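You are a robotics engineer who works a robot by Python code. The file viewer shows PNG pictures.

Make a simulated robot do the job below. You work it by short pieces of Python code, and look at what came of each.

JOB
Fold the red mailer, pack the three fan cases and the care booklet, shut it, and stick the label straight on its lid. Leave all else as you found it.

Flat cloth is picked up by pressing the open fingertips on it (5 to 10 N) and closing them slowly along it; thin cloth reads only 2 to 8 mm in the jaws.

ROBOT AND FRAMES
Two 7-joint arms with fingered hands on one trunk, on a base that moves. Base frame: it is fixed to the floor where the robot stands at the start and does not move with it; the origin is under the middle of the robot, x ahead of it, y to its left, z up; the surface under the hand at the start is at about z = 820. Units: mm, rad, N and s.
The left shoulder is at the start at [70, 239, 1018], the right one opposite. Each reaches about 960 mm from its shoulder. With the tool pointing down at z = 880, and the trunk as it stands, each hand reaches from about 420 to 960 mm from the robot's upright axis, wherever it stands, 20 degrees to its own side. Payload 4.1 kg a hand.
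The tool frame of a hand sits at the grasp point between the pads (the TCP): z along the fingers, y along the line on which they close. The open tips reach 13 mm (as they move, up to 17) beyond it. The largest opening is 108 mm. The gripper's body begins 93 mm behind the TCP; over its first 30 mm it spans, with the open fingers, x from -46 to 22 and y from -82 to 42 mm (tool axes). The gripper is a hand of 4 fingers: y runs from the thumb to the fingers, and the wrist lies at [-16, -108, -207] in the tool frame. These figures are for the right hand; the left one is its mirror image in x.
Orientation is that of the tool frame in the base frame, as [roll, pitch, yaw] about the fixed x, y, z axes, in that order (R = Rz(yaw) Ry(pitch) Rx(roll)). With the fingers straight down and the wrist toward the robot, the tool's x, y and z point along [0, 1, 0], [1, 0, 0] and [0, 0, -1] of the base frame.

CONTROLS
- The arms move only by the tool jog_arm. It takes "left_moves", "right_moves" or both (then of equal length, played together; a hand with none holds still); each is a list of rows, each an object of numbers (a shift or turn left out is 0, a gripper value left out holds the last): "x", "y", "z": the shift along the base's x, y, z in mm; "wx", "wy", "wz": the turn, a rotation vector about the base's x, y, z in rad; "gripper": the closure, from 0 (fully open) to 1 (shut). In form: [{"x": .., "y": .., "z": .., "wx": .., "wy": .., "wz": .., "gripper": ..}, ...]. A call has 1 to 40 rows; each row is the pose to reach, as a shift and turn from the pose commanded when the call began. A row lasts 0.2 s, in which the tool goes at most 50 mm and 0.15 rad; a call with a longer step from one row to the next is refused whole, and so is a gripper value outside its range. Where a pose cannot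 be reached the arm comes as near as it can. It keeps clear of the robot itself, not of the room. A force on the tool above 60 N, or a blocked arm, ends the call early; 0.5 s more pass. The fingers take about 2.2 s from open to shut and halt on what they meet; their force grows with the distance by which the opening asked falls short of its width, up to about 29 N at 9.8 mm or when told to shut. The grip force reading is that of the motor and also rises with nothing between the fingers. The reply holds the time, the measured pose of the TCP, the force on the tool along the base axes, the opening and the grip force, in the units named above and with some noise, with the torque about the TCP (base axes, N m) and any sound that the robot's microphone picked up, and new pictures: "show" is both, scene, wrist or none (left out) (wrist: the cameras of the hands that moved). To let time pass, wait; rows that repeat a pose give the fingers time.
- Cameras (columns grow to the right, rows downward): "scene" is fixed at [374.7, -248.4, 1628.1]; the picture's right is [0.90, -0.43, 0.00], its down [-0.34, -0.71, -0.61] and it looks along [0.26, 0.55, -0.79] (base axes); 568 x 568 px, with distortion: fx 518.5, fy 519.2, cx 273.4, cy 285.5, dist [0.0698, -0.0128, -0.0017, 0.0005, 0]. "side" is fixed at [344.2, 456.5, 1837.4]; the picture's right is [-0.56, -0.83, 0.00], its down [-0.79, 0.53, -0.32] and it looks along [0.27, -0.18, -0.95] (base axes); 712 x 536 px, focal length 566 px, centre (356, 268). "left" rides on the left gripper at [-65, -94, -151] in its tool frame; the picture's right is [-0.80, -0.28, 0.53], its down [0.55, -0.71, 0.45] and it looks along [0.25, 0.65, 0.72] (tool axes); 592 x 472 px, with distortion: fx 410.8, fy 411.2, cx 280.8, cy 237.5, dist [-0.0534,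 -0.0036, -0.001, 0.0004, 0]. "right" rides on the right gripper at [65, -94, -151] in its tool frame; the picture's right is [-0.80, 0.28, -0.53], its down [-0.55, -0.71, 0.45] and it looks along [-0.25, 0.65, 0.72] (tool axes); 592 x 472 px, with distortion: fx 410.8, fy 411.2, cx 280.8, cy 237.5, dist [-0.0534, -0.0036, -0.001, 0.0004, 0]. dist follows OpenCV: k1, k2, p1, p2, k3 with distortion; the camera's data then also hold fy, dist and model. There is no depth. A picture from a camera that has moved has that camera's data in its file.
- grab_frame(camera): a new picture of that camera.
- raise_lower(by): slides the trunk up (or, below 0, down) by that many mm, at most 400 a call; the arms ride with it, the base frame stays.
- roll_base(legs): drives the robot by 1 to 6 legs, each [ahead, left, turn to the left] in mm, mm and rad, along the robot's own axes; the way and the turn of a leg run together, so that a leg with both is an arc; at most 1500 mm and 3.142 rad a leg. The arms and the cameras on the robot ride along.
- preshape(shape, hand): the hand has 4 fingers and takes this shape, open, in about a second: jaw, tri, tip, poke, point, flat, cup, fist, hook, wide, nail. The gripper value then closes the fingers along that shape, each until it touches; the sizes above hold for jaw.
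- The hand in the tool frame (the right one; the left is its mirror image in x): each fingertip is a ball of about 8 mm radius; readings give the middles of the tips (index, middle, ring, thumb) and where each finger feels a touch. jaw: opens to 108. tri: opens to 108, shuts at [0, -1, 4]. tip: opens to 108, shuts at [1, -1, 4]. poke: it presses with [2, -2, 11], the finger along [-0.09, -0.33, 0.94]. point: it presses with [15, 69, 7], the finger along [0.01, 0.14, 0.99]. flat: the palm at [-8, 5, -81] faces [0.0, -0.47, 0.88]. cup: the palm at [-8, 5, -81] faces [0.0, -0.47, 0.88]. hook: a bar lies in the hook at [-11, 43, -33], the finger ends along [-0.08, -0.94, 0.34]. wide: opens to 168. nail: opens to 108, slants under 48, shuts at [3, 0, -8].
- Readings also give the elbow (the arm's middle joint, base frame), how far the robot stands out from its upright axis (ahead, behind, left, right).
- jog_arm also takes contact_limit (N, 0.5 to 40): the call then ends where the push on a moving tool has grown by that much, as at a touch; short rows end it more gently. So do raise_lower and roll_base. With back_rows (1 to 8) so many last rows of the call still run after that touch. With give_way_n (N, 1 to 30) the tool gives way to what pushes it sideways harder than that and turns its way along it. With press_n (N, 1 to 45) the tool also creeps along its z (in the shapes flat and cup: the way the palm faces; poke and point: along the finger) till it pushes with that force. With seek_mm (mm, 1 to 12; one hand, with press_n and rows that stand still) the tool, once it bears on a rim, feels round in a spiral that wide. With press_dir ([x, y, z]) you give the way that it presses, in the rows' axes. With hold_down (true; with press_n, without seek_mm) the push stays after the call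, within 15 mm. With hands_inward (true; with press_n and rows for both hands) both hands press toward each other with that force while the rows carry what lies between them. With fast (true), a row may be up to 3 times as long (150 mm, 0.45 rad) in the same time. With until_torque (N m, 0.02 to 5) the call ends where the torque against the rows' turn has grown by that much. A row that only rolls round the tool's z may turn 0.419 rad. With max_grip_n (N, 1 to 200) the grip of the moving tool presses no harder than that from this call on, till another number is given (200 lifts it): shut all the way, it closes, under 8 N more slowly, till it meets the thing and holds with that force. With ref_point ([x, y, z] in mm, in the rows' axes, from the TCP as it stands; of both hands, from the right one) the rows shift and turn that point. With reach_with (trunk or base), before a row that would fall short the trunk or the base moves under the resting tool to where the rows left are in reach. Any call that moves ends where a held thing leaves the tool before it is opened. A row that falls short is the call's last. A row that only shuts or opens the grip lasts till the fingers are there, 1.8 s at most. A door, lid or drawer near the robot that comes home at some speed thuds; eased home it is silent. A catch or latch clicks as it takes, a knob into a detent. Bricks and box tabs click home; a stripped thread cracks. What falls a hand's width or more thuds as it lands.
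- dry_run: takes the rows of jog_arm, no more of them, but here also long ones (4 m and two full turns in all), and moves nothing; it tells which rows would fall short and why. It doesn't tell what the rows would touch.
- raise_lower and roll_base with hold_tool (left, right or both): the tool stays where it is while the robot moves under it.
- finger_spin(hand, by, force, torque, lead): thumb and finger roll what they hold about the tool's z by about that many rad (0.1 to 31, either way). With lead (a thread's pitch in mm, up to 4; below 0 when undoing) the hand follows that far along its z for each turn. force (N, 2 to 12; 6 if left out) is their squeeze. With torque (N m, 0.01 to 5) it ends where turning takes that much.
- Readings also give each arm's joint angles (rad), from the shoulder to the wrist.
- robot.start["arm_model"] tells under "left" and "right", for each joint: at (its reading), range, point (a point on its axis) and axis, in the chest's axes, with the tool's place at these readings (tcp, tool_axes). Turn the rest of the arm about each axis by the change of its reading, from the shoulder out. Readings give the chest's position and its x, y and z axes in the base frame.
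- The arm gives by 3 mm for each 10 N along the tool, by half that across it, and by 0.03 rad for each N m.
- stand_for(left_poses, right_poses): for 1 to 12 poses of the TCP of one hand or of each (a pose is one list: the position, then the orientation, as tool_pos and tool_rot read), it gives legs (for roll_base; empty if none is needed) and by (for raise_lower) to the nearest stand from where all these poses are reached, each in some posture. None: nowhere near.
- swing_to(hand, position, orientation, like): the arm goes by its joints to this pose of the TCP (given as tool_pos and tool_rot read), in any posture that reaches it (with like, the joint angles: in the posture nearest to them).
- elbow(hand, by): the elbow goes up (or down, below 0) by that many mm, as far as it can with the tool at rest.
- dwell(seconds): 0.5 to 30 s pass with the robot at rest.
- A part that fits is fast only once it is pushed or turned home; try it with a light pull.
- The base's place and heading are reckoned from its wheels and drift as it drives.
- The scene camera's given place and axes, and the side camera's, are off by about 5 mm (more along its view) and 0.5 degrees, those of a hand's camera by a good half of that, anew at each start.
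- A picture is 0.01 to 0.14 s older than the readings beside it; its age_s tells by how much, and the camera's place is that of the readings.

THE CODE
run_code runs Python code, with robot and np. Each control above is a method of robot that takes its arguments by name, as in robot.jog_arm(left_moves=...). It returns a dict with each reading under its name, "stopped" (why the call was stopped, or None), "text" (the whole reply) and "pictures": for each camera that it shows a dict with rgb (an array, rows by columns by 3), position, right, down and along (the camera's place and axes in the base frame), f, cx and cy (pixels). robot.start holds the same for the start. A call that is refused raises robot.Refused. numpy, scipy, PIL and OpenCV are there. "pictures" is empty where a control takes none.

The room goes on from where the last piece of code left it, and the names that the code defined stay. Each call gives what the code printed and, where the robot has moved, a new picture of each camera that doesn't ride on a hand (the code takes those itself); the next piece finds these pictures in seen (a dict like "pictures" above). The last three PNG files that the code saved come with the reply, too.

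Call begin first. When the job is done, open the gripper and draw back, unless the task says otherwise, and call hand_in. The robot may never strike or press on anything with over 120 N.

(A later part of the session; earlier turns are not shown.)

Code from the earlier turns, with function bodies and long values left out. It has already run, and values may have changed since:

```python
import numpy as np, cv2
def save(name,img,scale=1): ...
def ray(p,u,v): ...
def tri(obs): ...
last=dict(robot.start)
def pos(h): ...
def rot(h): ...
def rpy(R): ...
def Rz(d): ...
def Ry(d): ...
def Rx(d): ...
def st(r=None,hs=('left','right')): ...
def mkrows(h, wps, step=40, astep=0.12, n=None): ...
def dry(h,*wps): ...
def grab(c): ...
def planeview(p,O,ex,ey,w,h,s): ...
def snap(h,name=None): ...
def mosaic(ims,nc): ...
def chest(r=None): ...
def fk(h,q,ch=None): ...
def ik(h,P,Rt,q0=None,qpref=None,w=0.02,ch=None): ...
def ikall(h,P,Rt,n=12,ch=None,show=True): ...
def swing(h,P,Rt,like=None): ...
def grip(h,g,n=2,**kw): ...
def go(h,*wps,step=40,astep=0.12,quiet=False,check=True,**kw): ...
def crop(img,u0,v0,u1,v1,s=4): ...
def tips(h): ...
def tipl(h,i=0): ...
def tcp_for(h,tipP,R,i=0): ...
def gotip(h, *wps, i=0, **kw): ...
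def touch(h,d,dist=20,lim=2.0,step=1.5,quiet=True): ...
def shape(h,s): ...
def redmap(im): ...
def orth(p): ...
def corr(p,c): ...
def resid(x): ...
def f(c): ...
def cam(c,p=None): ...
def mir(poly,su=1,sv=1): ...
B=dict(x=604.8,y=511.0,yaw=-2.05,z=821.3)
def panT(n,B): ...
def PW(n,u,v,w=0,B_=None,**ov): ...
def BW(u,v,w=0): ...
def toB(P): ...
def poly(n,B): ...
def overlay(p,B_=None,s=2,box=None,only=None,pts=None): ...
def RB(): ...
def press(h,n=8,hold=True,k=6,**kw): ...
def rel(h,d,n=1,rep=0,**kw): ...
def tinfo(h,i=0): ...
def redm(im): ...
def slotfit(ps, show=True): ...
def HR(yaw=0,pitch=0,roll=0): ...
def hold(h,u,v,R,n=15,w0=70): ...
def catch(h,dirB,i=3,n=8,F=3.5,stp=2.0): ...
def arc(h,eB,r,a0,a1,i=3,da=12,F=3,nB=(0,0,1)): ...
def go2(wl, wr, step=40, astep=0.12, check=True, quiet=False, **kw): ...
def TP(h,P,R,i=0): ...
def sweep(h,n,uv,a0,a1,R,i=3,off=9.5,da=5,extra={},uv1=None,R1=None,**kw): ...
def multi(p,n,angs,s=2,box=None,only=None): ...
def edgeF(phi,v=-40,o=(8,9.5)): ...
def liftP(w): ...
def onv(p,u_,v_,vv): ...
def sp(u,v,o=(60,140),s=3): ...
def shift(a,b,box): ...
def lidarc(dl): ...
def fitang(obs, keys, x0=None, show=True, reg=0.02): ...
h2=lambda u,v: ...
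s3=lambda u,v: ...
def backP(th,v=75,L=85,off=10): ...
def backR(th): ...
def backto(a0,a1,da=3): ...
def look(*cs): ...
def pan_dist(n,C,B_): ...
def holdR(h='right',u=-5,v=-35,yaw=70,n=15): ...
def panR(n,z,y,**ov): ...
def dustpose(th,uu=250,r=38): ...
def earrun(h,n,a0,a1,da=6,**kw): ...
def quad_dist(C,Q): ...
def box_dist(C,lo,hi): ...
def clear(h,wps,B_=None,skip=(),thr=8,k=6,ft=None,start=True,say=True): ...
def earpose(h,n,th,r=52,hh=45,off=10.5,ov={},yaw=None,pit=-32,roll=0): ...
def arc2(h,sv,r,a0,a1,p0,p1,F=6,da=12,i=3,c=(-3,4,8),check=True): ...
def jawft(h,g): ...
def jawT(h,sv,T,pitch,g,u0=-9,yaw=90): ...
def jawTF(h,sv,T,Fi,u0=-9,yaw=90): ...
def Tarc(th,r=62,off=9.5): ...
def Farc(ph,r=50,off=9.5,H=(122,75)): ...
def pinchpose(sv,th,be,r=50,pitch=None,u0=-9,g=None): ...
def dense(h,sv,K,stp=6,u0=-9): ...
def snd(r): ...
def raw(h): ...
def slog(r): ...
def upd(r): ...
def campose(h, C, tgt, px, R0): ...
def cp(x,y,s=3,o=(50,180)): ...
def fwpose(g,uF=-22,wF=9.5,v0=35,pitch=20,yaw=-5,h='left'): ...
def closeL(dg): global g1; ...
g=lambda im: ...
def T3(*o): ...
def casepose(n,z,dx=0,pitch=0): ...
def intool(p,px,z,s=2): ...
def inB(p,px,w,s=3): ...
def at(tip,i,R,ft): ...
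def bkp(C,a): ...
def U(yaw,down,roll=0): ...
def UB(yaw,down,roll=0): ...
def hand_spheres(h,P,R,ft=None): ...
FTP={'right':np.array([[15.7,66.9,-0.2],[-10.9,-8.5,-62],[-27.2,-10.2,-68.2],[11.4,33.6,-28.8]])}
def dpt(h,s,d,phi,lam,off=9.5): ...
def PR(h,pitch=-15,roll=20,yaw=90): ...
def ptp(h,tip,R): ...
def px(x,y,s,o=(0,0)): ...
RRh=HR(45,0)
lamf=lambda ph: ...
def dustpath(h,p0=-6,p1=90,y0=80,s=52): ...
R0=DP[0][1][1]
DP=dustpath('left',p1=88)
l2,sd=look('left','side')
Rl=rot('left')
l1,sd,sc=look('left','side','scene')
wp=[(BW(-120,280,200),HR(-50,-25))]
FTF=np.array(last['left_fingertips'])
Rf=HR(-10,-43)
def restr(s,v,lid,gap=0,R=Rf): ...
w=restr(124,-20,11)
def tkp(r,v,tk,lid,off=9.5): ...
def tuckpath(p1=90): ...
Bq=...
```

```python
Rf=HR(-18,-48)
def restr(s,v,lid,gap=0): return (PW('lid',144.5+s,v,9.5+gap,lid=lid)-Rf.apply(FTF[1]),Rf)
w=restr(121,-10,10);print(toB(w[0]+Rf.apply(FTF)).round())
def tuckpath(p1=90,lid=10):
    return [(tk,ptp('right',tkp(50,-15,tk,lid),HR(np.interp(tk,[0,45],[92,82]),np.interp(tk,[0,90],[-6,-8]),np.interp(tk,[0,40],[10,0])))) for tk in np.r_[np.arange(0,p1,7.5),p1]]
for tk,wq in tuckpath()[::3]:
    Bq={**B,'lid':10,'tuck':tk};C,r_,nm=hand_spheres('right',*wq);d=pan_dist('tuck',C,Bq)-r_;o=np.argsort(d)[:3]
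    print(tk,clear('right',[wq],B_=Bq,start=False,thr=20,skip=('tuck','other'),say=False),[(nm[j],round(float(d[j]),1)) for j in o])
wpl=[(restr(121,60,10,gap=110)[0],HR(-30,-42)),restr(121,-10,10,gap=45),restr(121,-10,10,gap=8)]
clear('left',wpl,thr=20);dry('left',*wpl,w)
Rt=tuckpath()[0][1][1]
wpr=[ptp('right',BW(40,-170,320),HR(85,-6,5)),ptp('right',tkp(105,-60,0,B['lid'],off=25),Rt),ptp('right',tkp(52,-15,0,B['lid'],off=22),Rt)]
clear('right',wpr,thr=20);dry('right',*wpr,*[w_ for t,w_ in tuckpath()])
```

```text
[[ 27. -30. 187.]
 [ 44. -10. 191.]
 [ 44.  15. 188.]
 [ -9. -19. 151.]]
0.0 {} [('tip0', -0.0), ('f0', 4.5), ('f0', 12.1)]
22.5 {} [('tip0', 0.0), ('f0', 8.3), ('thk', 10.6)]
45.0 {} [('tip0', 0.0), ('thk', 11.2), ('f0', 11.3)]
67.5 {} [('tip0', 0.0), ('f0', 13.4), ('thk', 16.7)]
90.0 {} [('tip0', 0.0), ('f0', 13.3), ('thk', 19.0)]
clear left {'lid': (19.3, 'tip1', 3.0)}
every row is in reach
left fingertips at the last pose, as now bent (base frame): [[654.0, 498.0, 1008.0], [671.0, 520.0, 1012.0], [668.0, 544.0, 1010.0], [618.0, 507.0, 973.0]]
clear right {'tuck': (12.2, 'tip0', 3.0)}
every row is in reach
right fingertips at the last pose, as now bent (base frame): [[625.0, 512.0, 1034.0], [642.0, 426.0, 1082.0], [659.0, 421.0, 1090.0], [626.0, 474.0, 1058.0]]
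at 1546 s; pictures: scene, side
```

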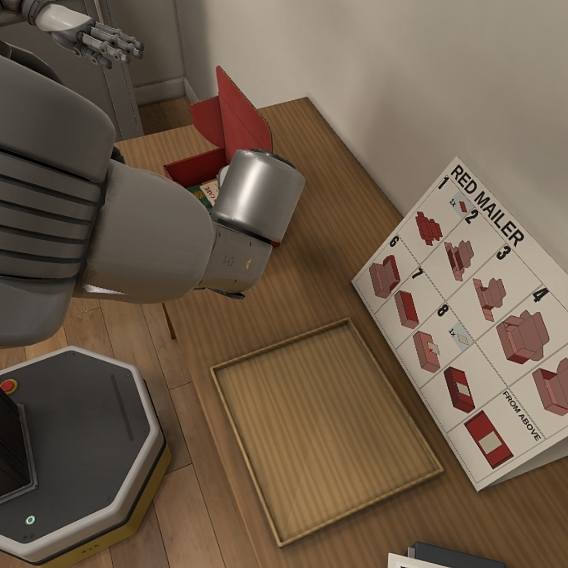

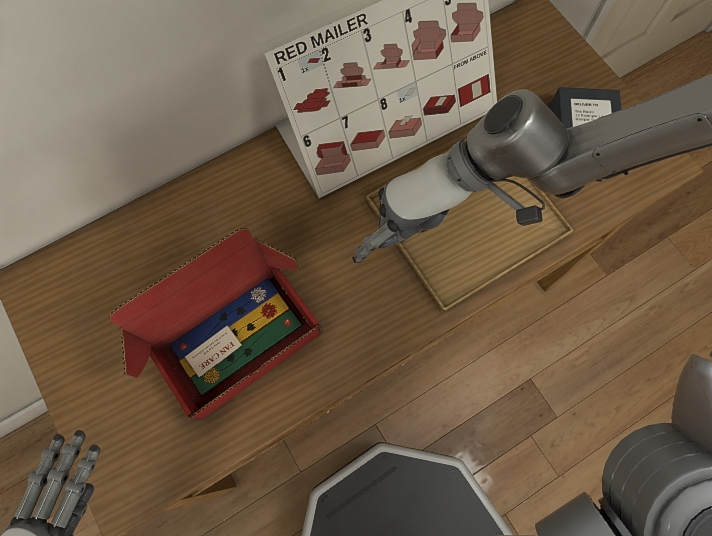

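```python
def tuckpath(p1=90,lid=10):
    return [(tk,ptp('right',tkp(50,0,tk,lid),HR(np.interp(tk,[0,45],[92,82]),np.interp(tk,[0,90],[-6,-8]),np.interp(tk,[0,40],[10,0])))) for tk in np.r_[np.arange(0,p1,7.5),p1]]
go('left',*wpl,step=30);go('left',w,w,step=4);print(last['left_joint angles'],last['left_elbow']);tinfo('left',1)
wpr=[ptp('right',BW(40,-170,320),HR(85,-6,5)),ptp('right',tkp(105,-40,0,B['lid'],off=25),Rt),ptp('right',tkp(52,0,0,B['lid'],off=20),Rt)]
go('right',*wpr,step=25);print(last['right_joint angles'],last['right_elbow']);tinfo('right')
dry('right',*[w_ for t,w_ in tuckpath()])
l1,r1,sd,sc=look('left','right','side','scene')
save('a.png',g(overlay(l1,s=1.5)));save('b.png',g(overlay(r1,s=1.5)))
```

```text
t 1551.2 stopped: None sound: []
  left [600.6 522.4 912.3] [132.2   0.   74.5] F [-1.0, 0.6, -0.3] gap 0.0 gf 0.1
t 1552.1 stopped: None sound: []
  left [608.7 524.8 914.5] [132.    0.1  75.2] F [-0.5, 0.0, 0.4] gap 0.0 gf 0.2
[-0.108, 0.22, -0.698, 1.742, -1.384, -0.429, 1.515] [129.6, 803.7, 957.0]
left tip [ 46.   -8.8 192.2] F [-0.5  0.   0.4] touch None  []
t 1555.7 stopped: None sound: []
  right [ 726.8  465.8 1077.7] [ 173.8  -10.  -174.4] F [-0.3, 0.4, -0.1] gap 103.7 gf 0.1
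[1.672, 0.668, -2.149, 1.206, -0.007, 0.927, 1.506] [536.3, 164.9, 1408.8]
right tip [ 83.2   0.8 266.6] F [-0.3  0.4 -0.1] touch None  []
every row is in reach
right fingertips at the last pose, as now bent (base frame): [[622.0, 527.0, 1034.0], [640.0, 441.0, 1084.0], [656.0, 436.0, 1090.0], [622.0, 489.0, 1058.0]]
at 1556 s; pictures: scene, side, a.png, b.png
```

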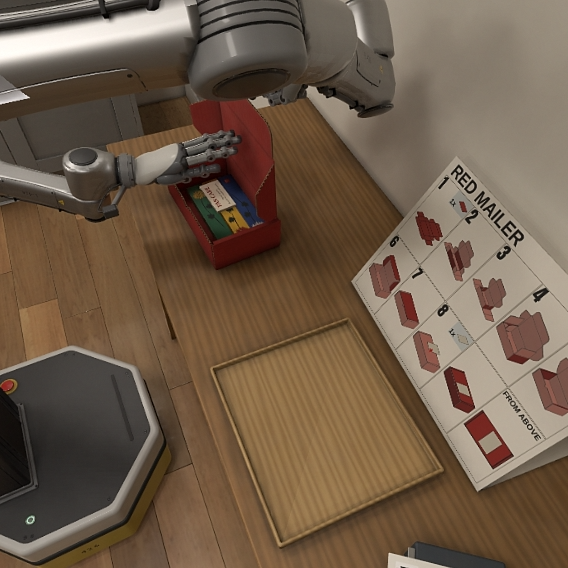

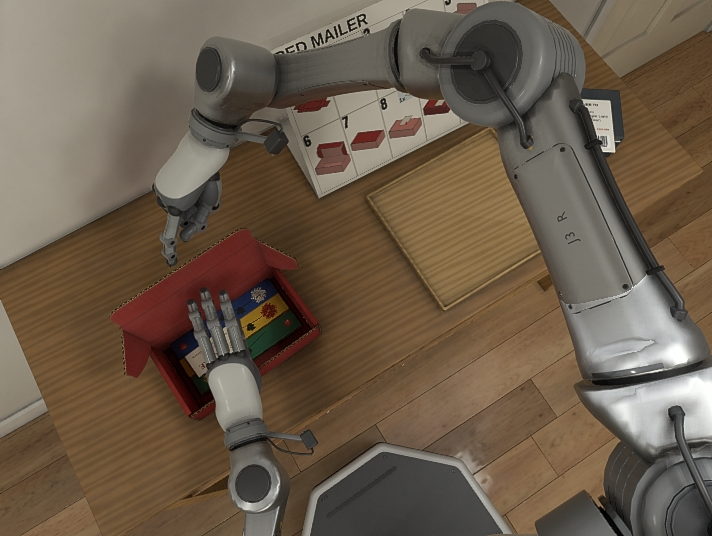

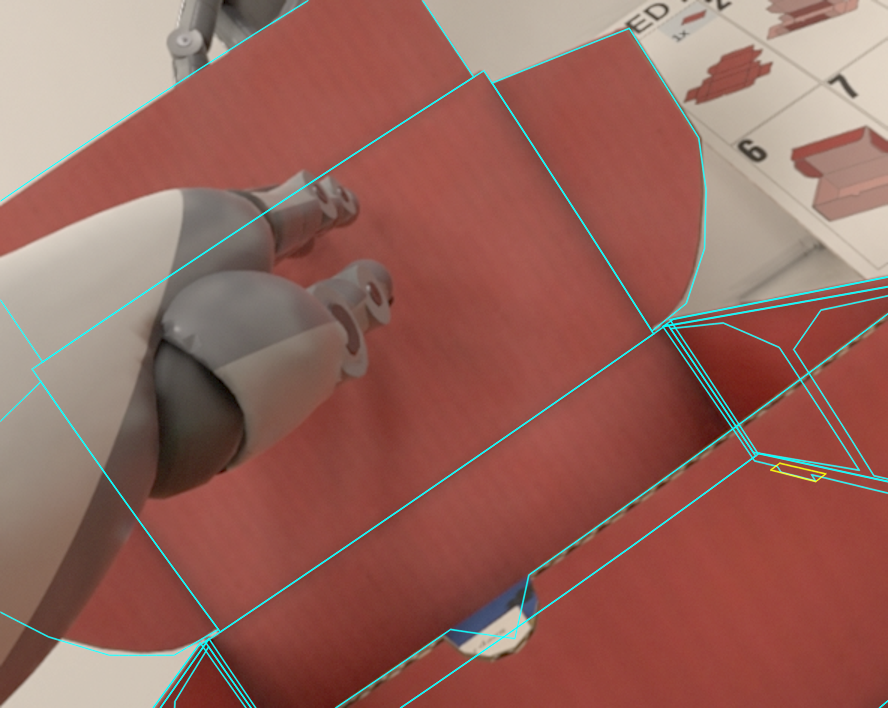

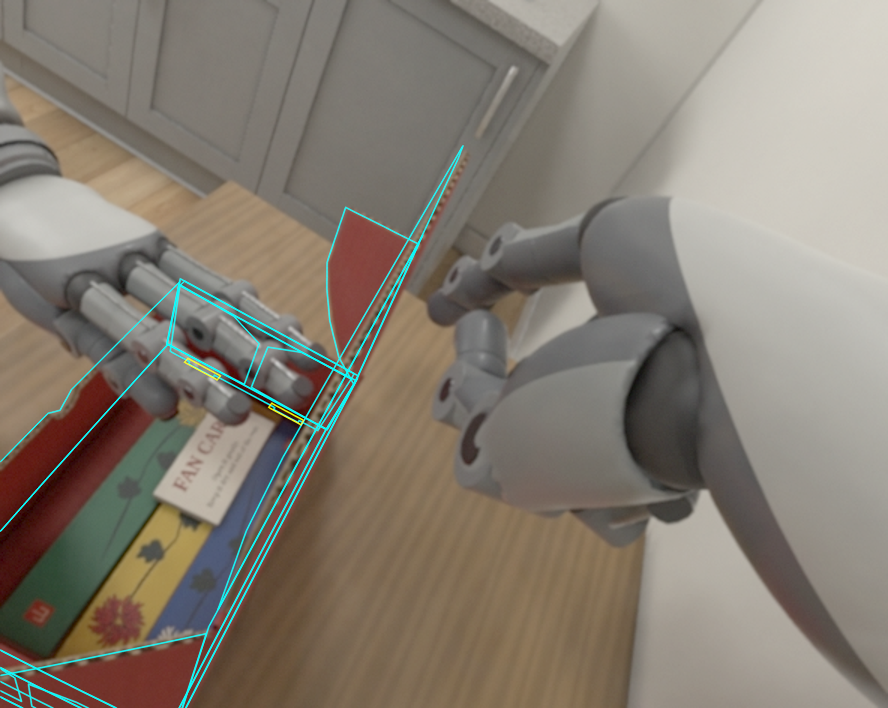

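```python
TPa=tuckpath()
r=go('right',*[w_ for t,w_ in TPa if t<=45],step=4,astep=0.04,contact_limit=9)
r=upd(robot.dwell(seconds=1.0));tinfo('right');tinfo('left',1)
l1,r1,sd,sc=look('left','right','side','scene');Bq={**B,'lid':10,'tuck':45}
save('a.png',g(overlay(l1,Bq,s=1.5)));save('b.png',g(overlay(r1,Bq,s=2)))
```

```text
SOUND ['heard: click, click']
t 1562.0 stopped: None sound: [('heard', 'click, click')]
  right [ 649.5  457.5 1063.4] [172.4   0.1 174.5] F [5.7, -0.2, 4.2] gap 0.1 gf 0.1
right tip [ 17.1  -1.2 249.9] F [ 4.9 -0.3  3.1] touch [[19.9, 71.5, 5.1], None, None, None]  []
left tip [ 42.3  -7.8 193.6] F [-5.8  1.9 -1.8] touch [None, [16.7, 123.2, -20.1], None, None]  []
at 1564 s; pictures: scene, side, a.png, b.png
```

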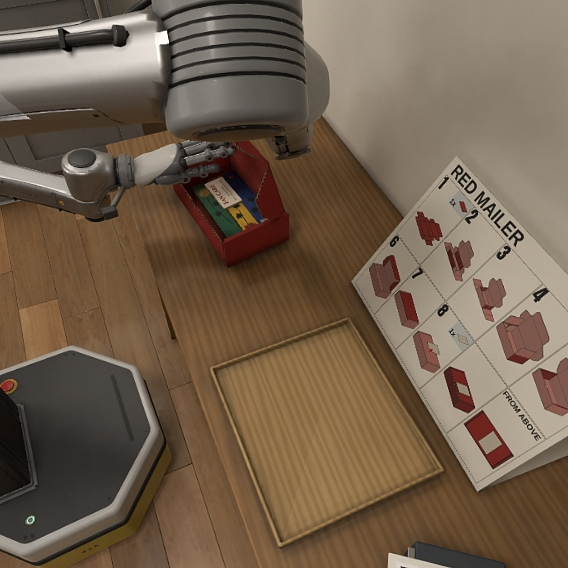

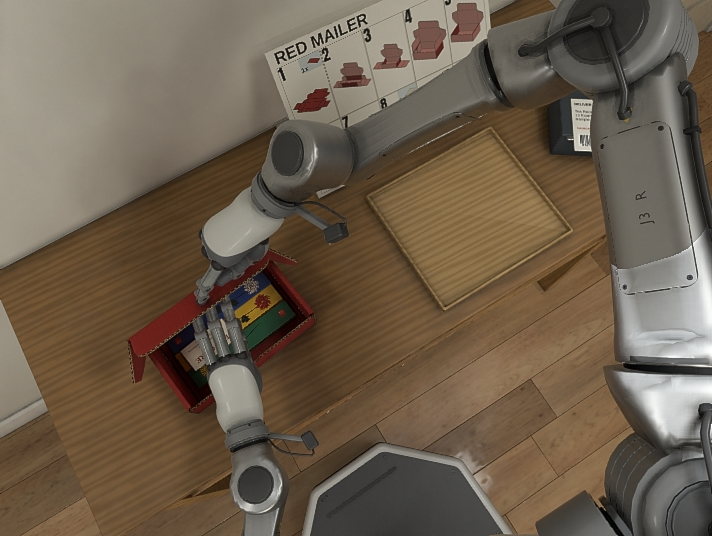

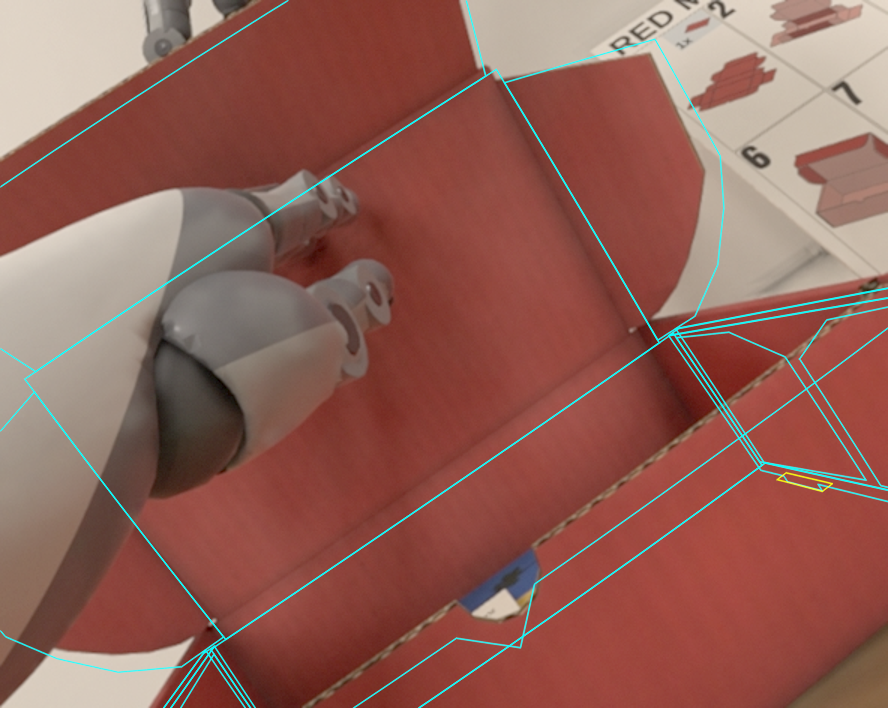

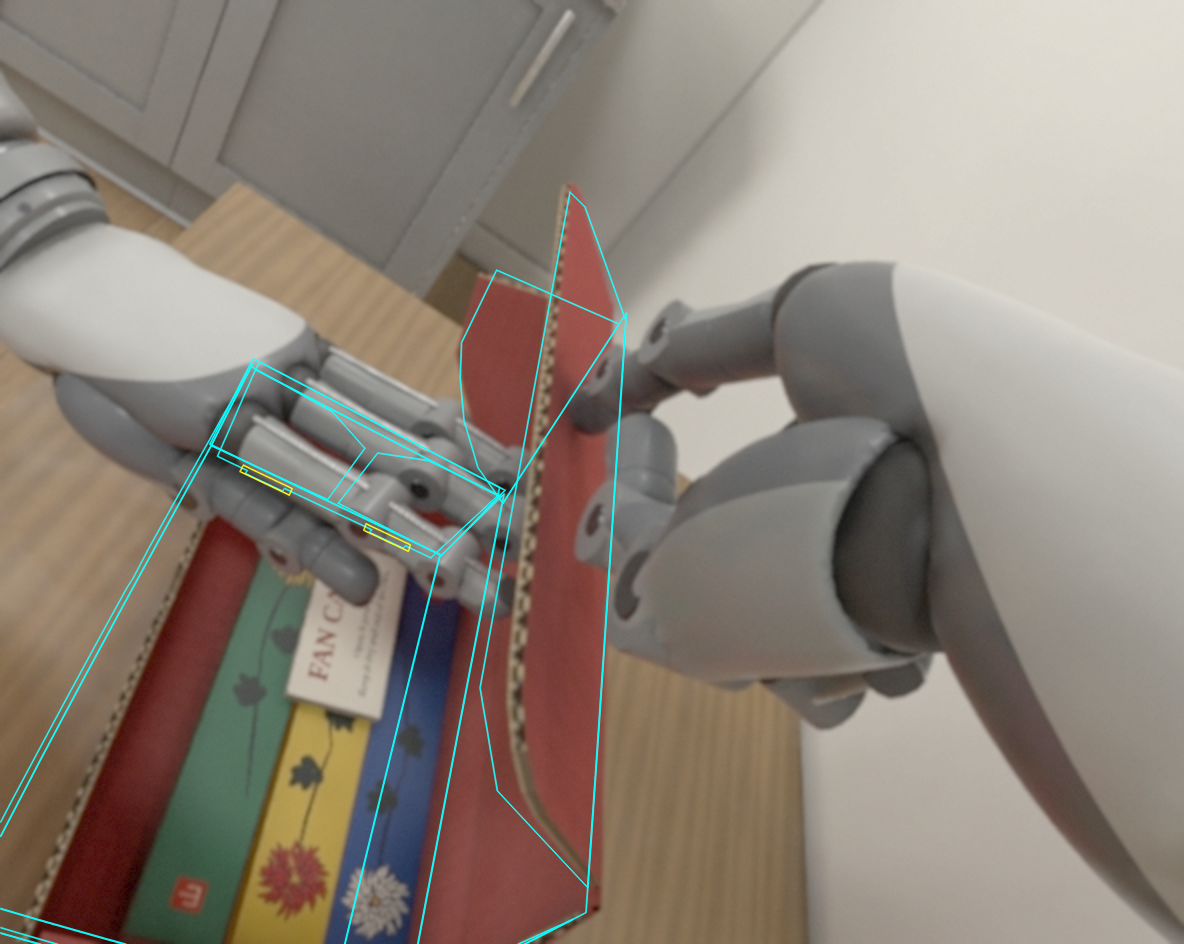

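```python
save('a.png',g(crop(sc['rgb'],150,110,320,280,8)));save('b.png',g(crop(sd['rgb'],110,230,340,435,7)));save('c.png',g(l1['rgb']),3)
print(last['text'][-900:])
```

```text
left_touch: [-, [15.5, 123.0, -19.4], -, -]
left_joint angles: [-0.112, 0.223, -0.695, 1.733, -1.447, -0.422, 1.578]
left_elbow: [129.0, 804.6, 960.4]
right_tool_pos: [649.0, 458.0, 1061.9]
right_tool_rot: [3.009, -0.002, 3.039]
right_wrist_force: [5.4, 0.2, 2.9]
right_mean force: [5.51, 0.04, 3.01]
right_torque: [0.19, 0.06, -0.39]
right_finger_gap: 0.1
right_finger_force: 0.0
right_shape: point
right_fingertips: [[14.9, 68.1, -0.3], [-10.4, -7.3, -60.7], [-27.1, -11.0, -67.6], [11.0, 33.7, -29.2]]
right_touch: [[19.3, 71.2, 5.6], -, -, -]
right_joint angles: [1.667, 0.918, -2.105, 1.787, -0.145, 0.3, 1.56]
right_elbow: [493.0, 81.8, 1429.3]
trunk travel left (down, up): [-841.0, 99.0]
robot x, y, heading: [75.8, 501.0, 0.0]
stands out: [621.0, 289.0, 378.0, 503.0]
chest position: [81.8, 500.1, 1336.3]
chest axes: [[1.0, -0.0043, -0.0031], [0.0043, 1.0, 0.0003], [0.0031, -0.0003, 1.0]]
at 1564 s; pictures: a.png, b.png, c.png
```

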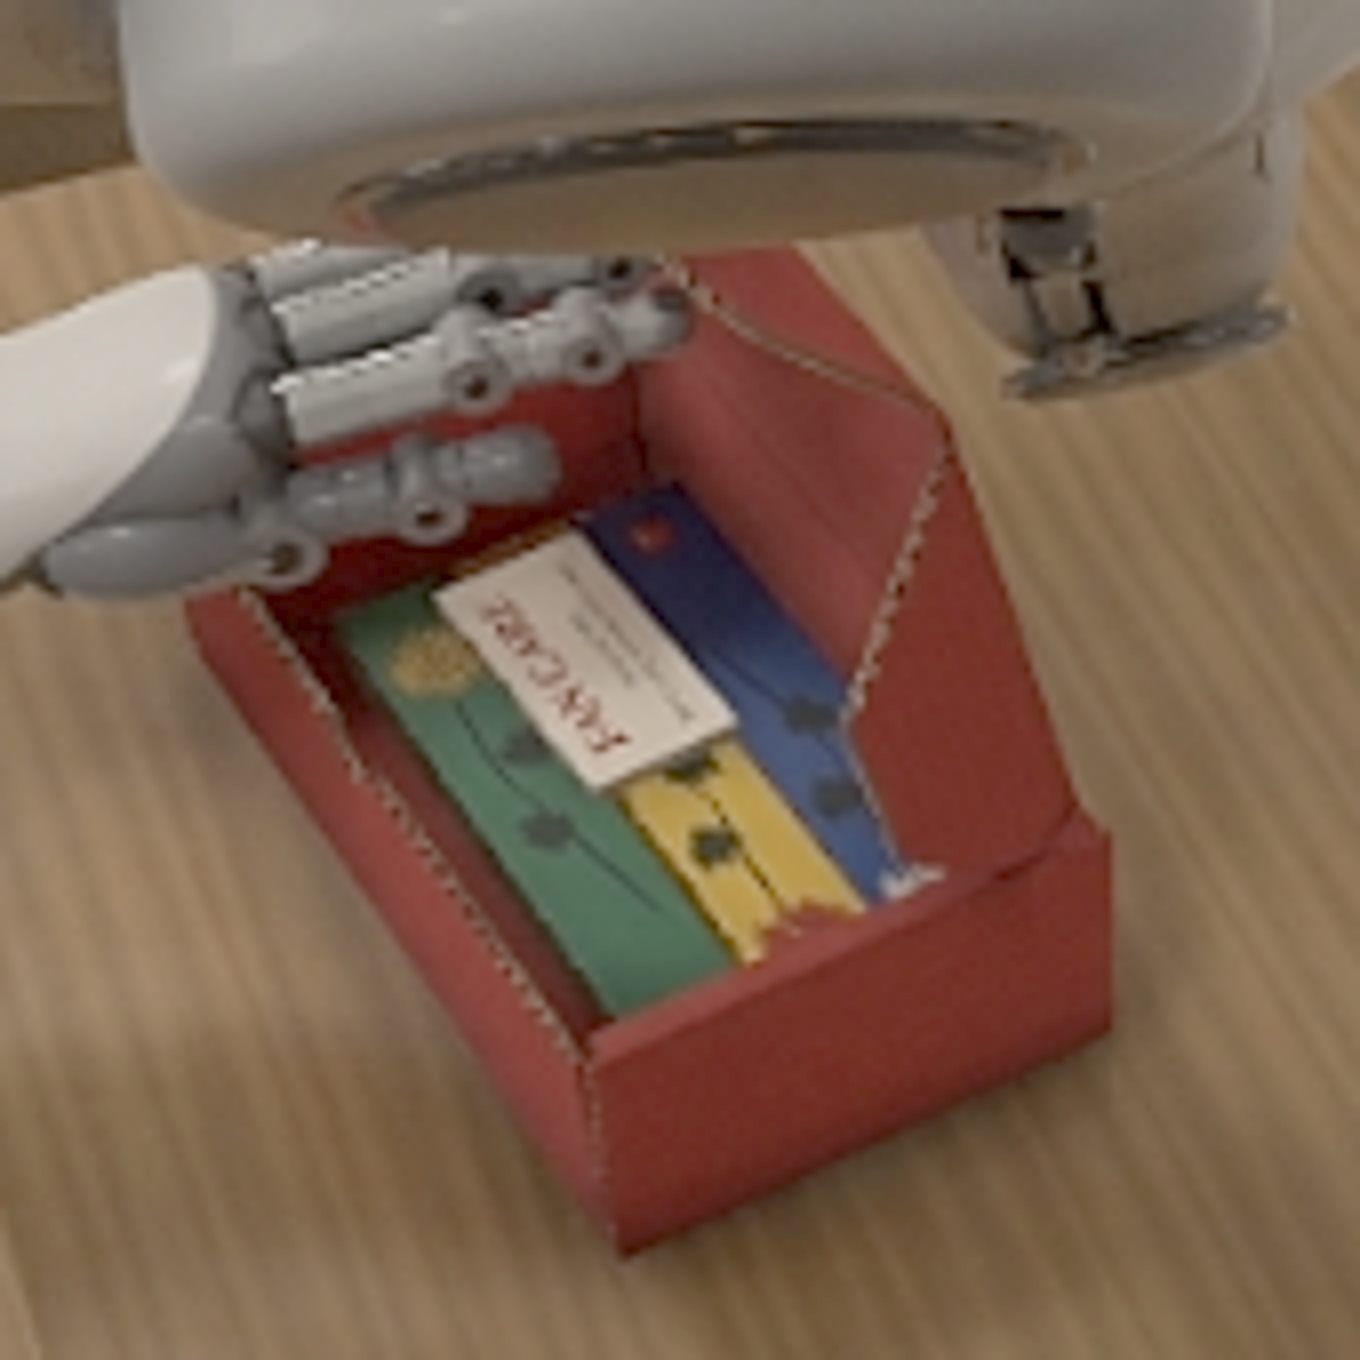

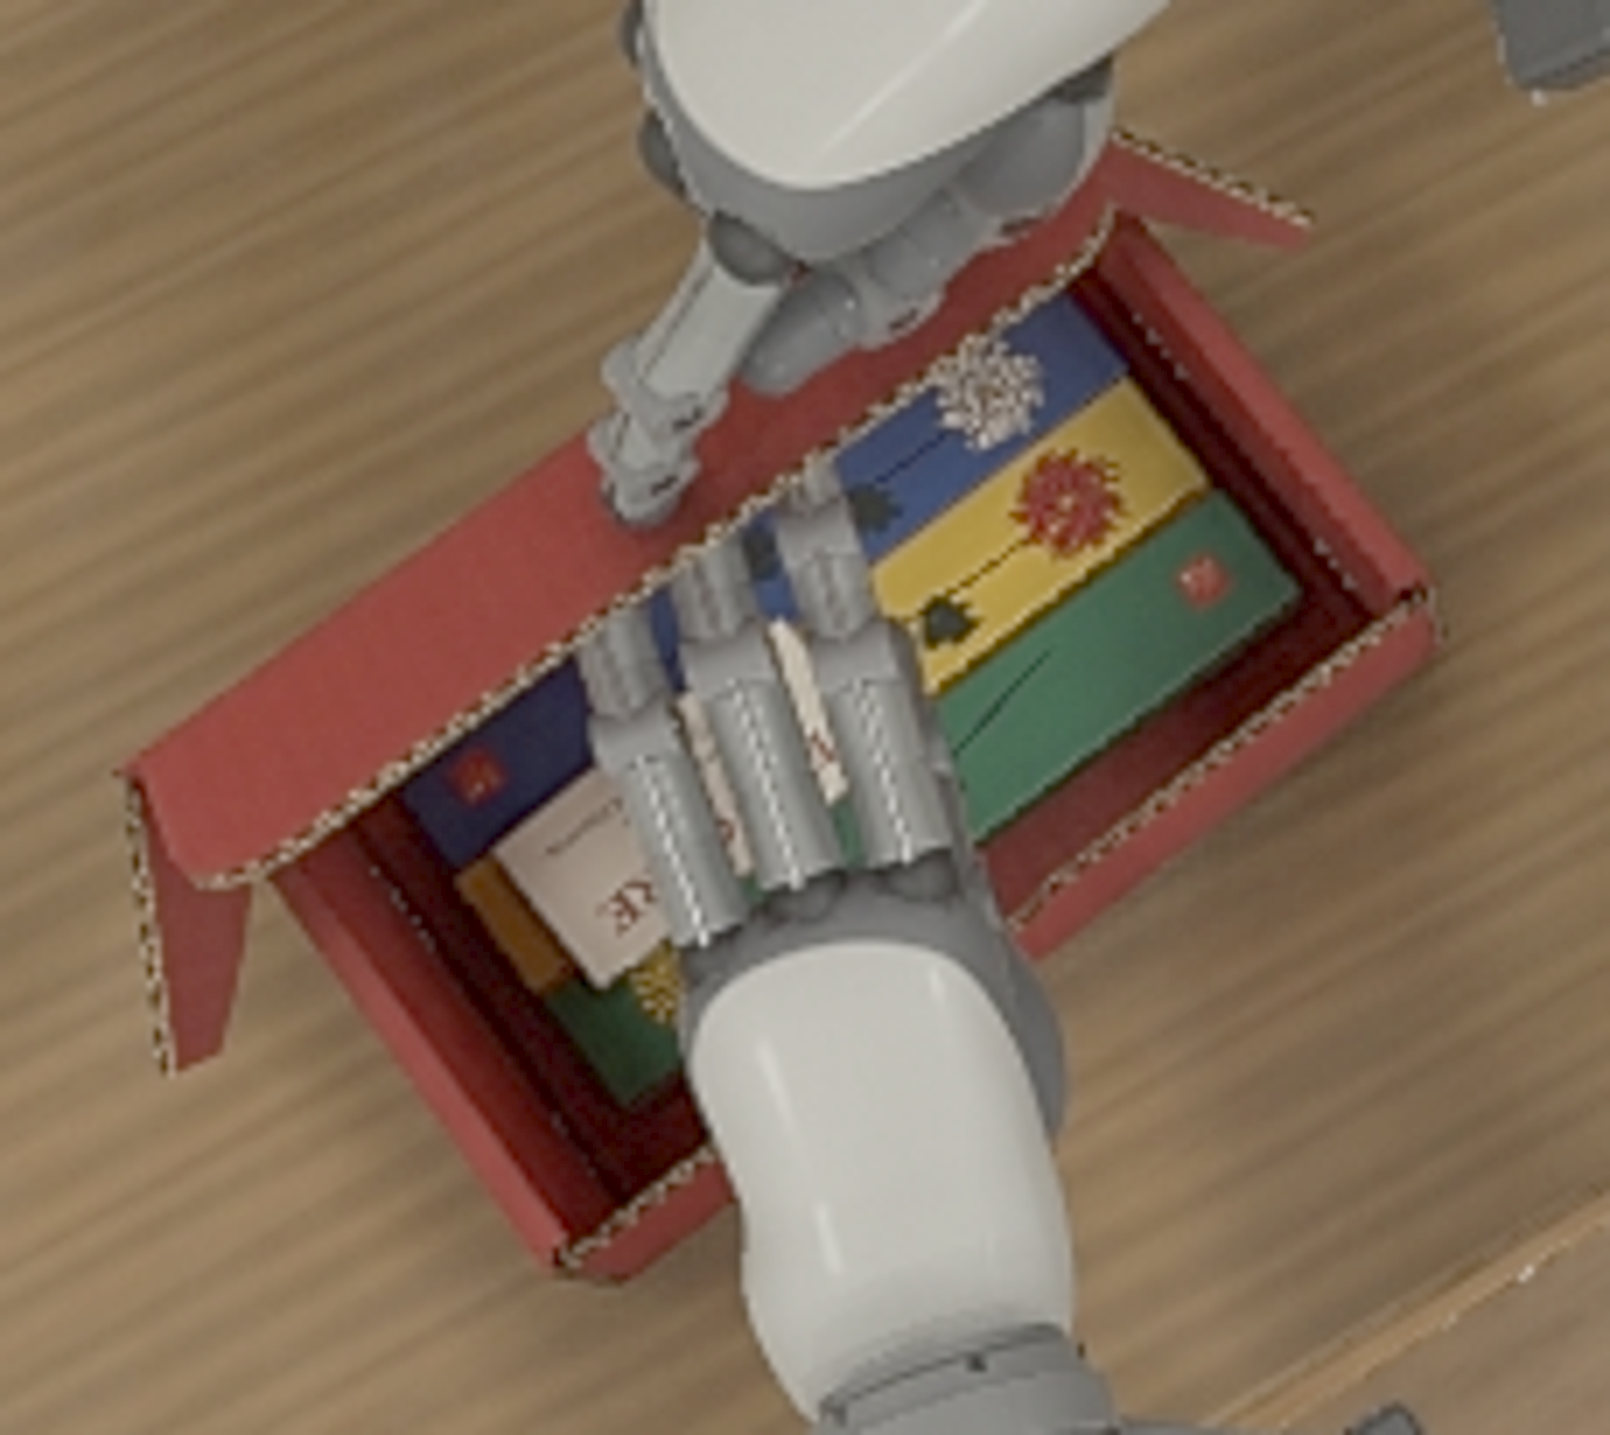

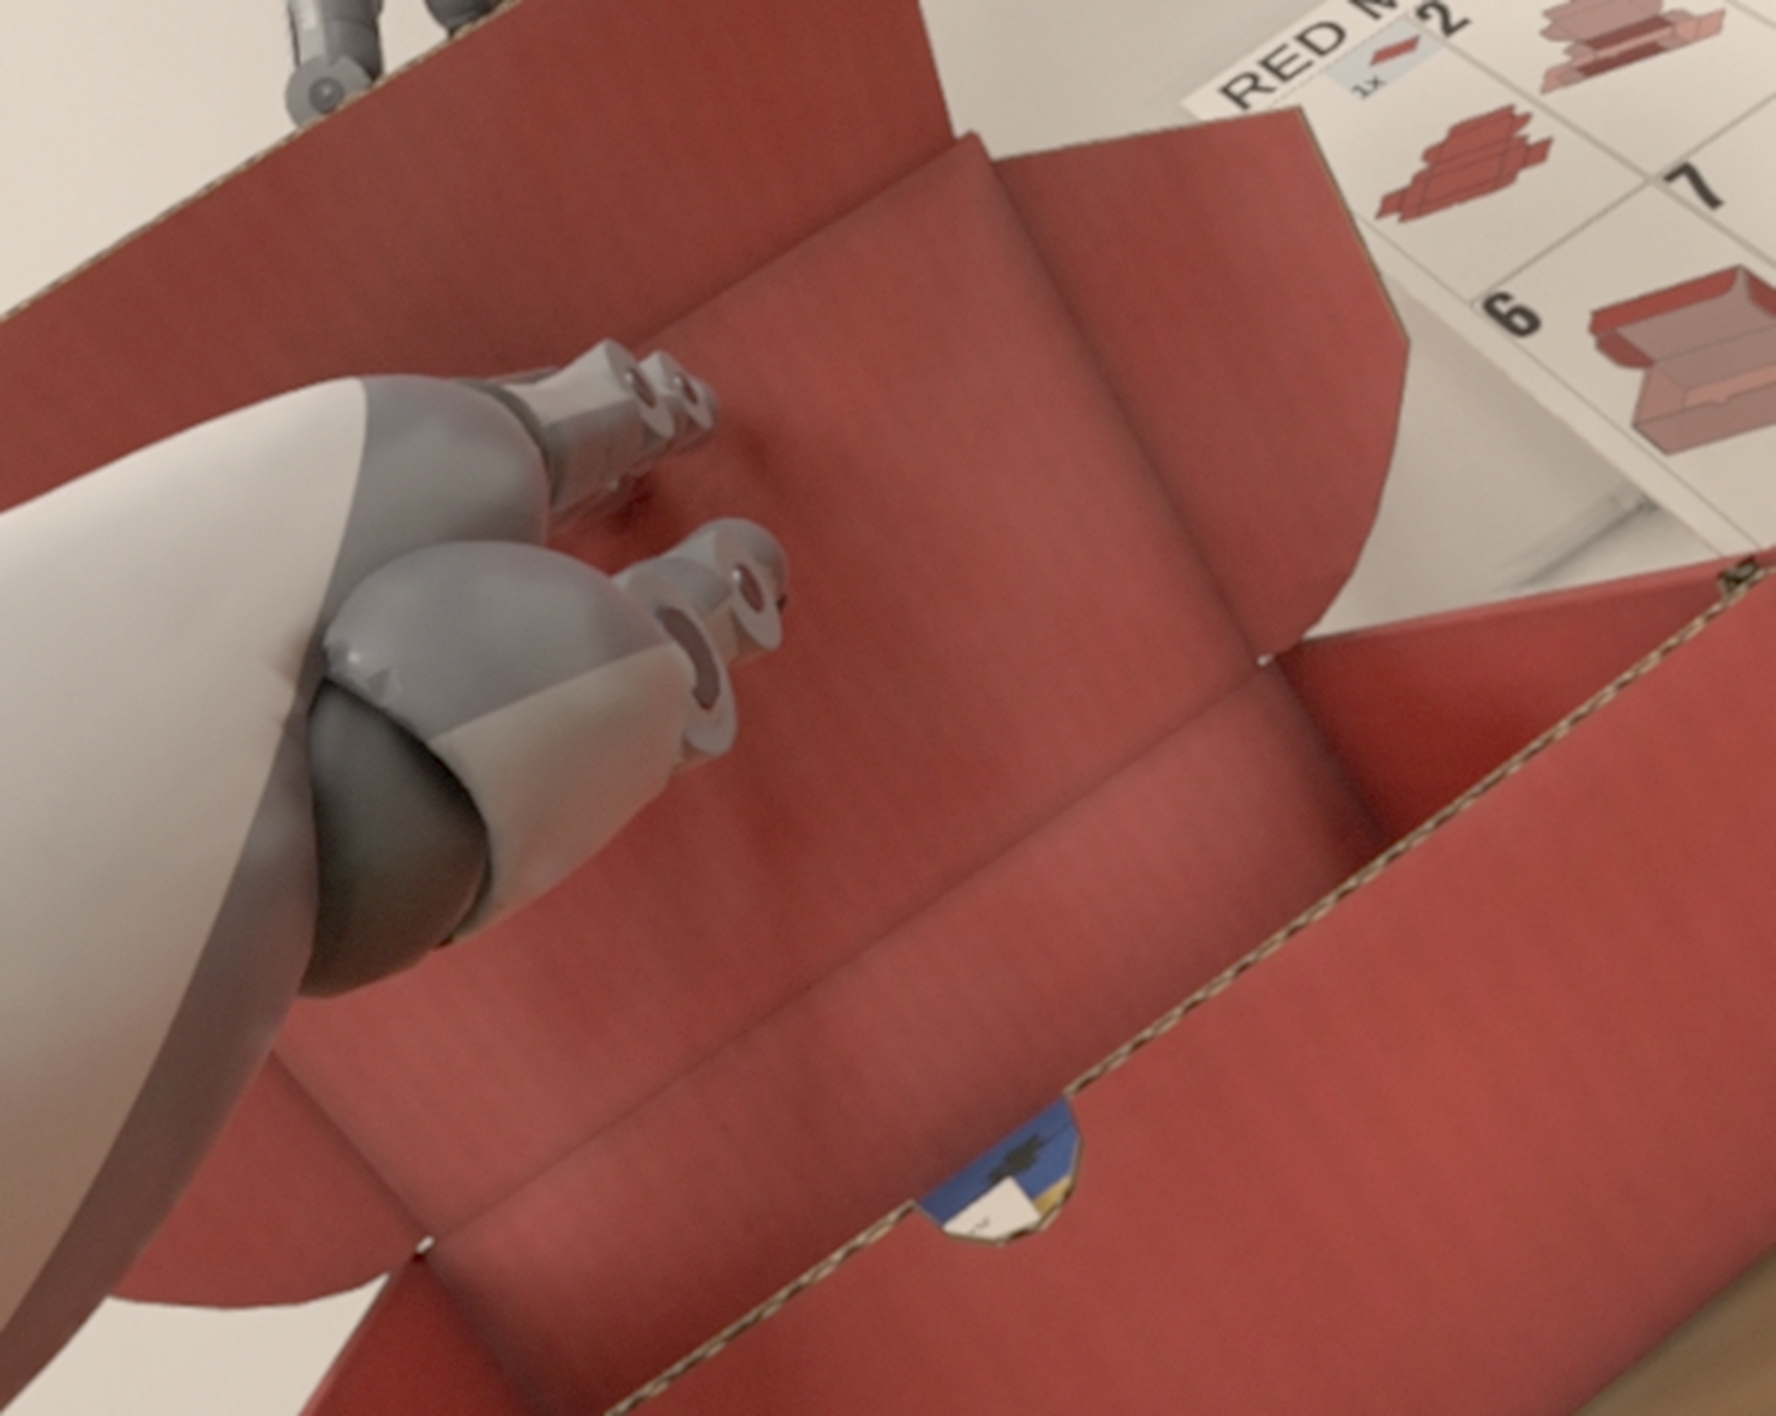

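```python
TPa=tuckpath(97)
r=go('right',*[w_ for t,w_ in TPa if 45<t<=75],step=4,astep=0.04,contact_limit=6)
r=upd(robot.dwell(seconds=0.7));tinfo('right');tinfo('left',1)
r=rel('left',(2,0,-13),5,1);tinfo('left',1)
l1,r1,sd,sc=look('left','right','side','scene');Bq={**B,'lid':10,'tuck':75}
save('a.png',g(overlay(l1,Bq,s=1.5)));save('b.png',g(overlay(r1,Bq,s=2)))
```

```text
t 1565.8 stopped: None sound: []
  right [ 633.5  458.5 1038.2] [172.8   0.1 175.3] F [4.0, -0.3, 3.8] gap 0.1 gf 0.1
right tip [  0.3  -1.8 224.2] F [3.9 0.6 4.6] touch [[16.0, 67.0, 5.9], None, None, None]  []
left tip [ 44.1  -7.8 192.5] F [-2.8  0.5 -1.8] touch [None, [15.8, 123.3, -19.8], None, None]  []
left tip [ 46.8 -10.1 173.7] F [ 0.1  0.5 -0.1] touch None  []
at 1570 s; pictures: scene, side, a.png, b.png
```

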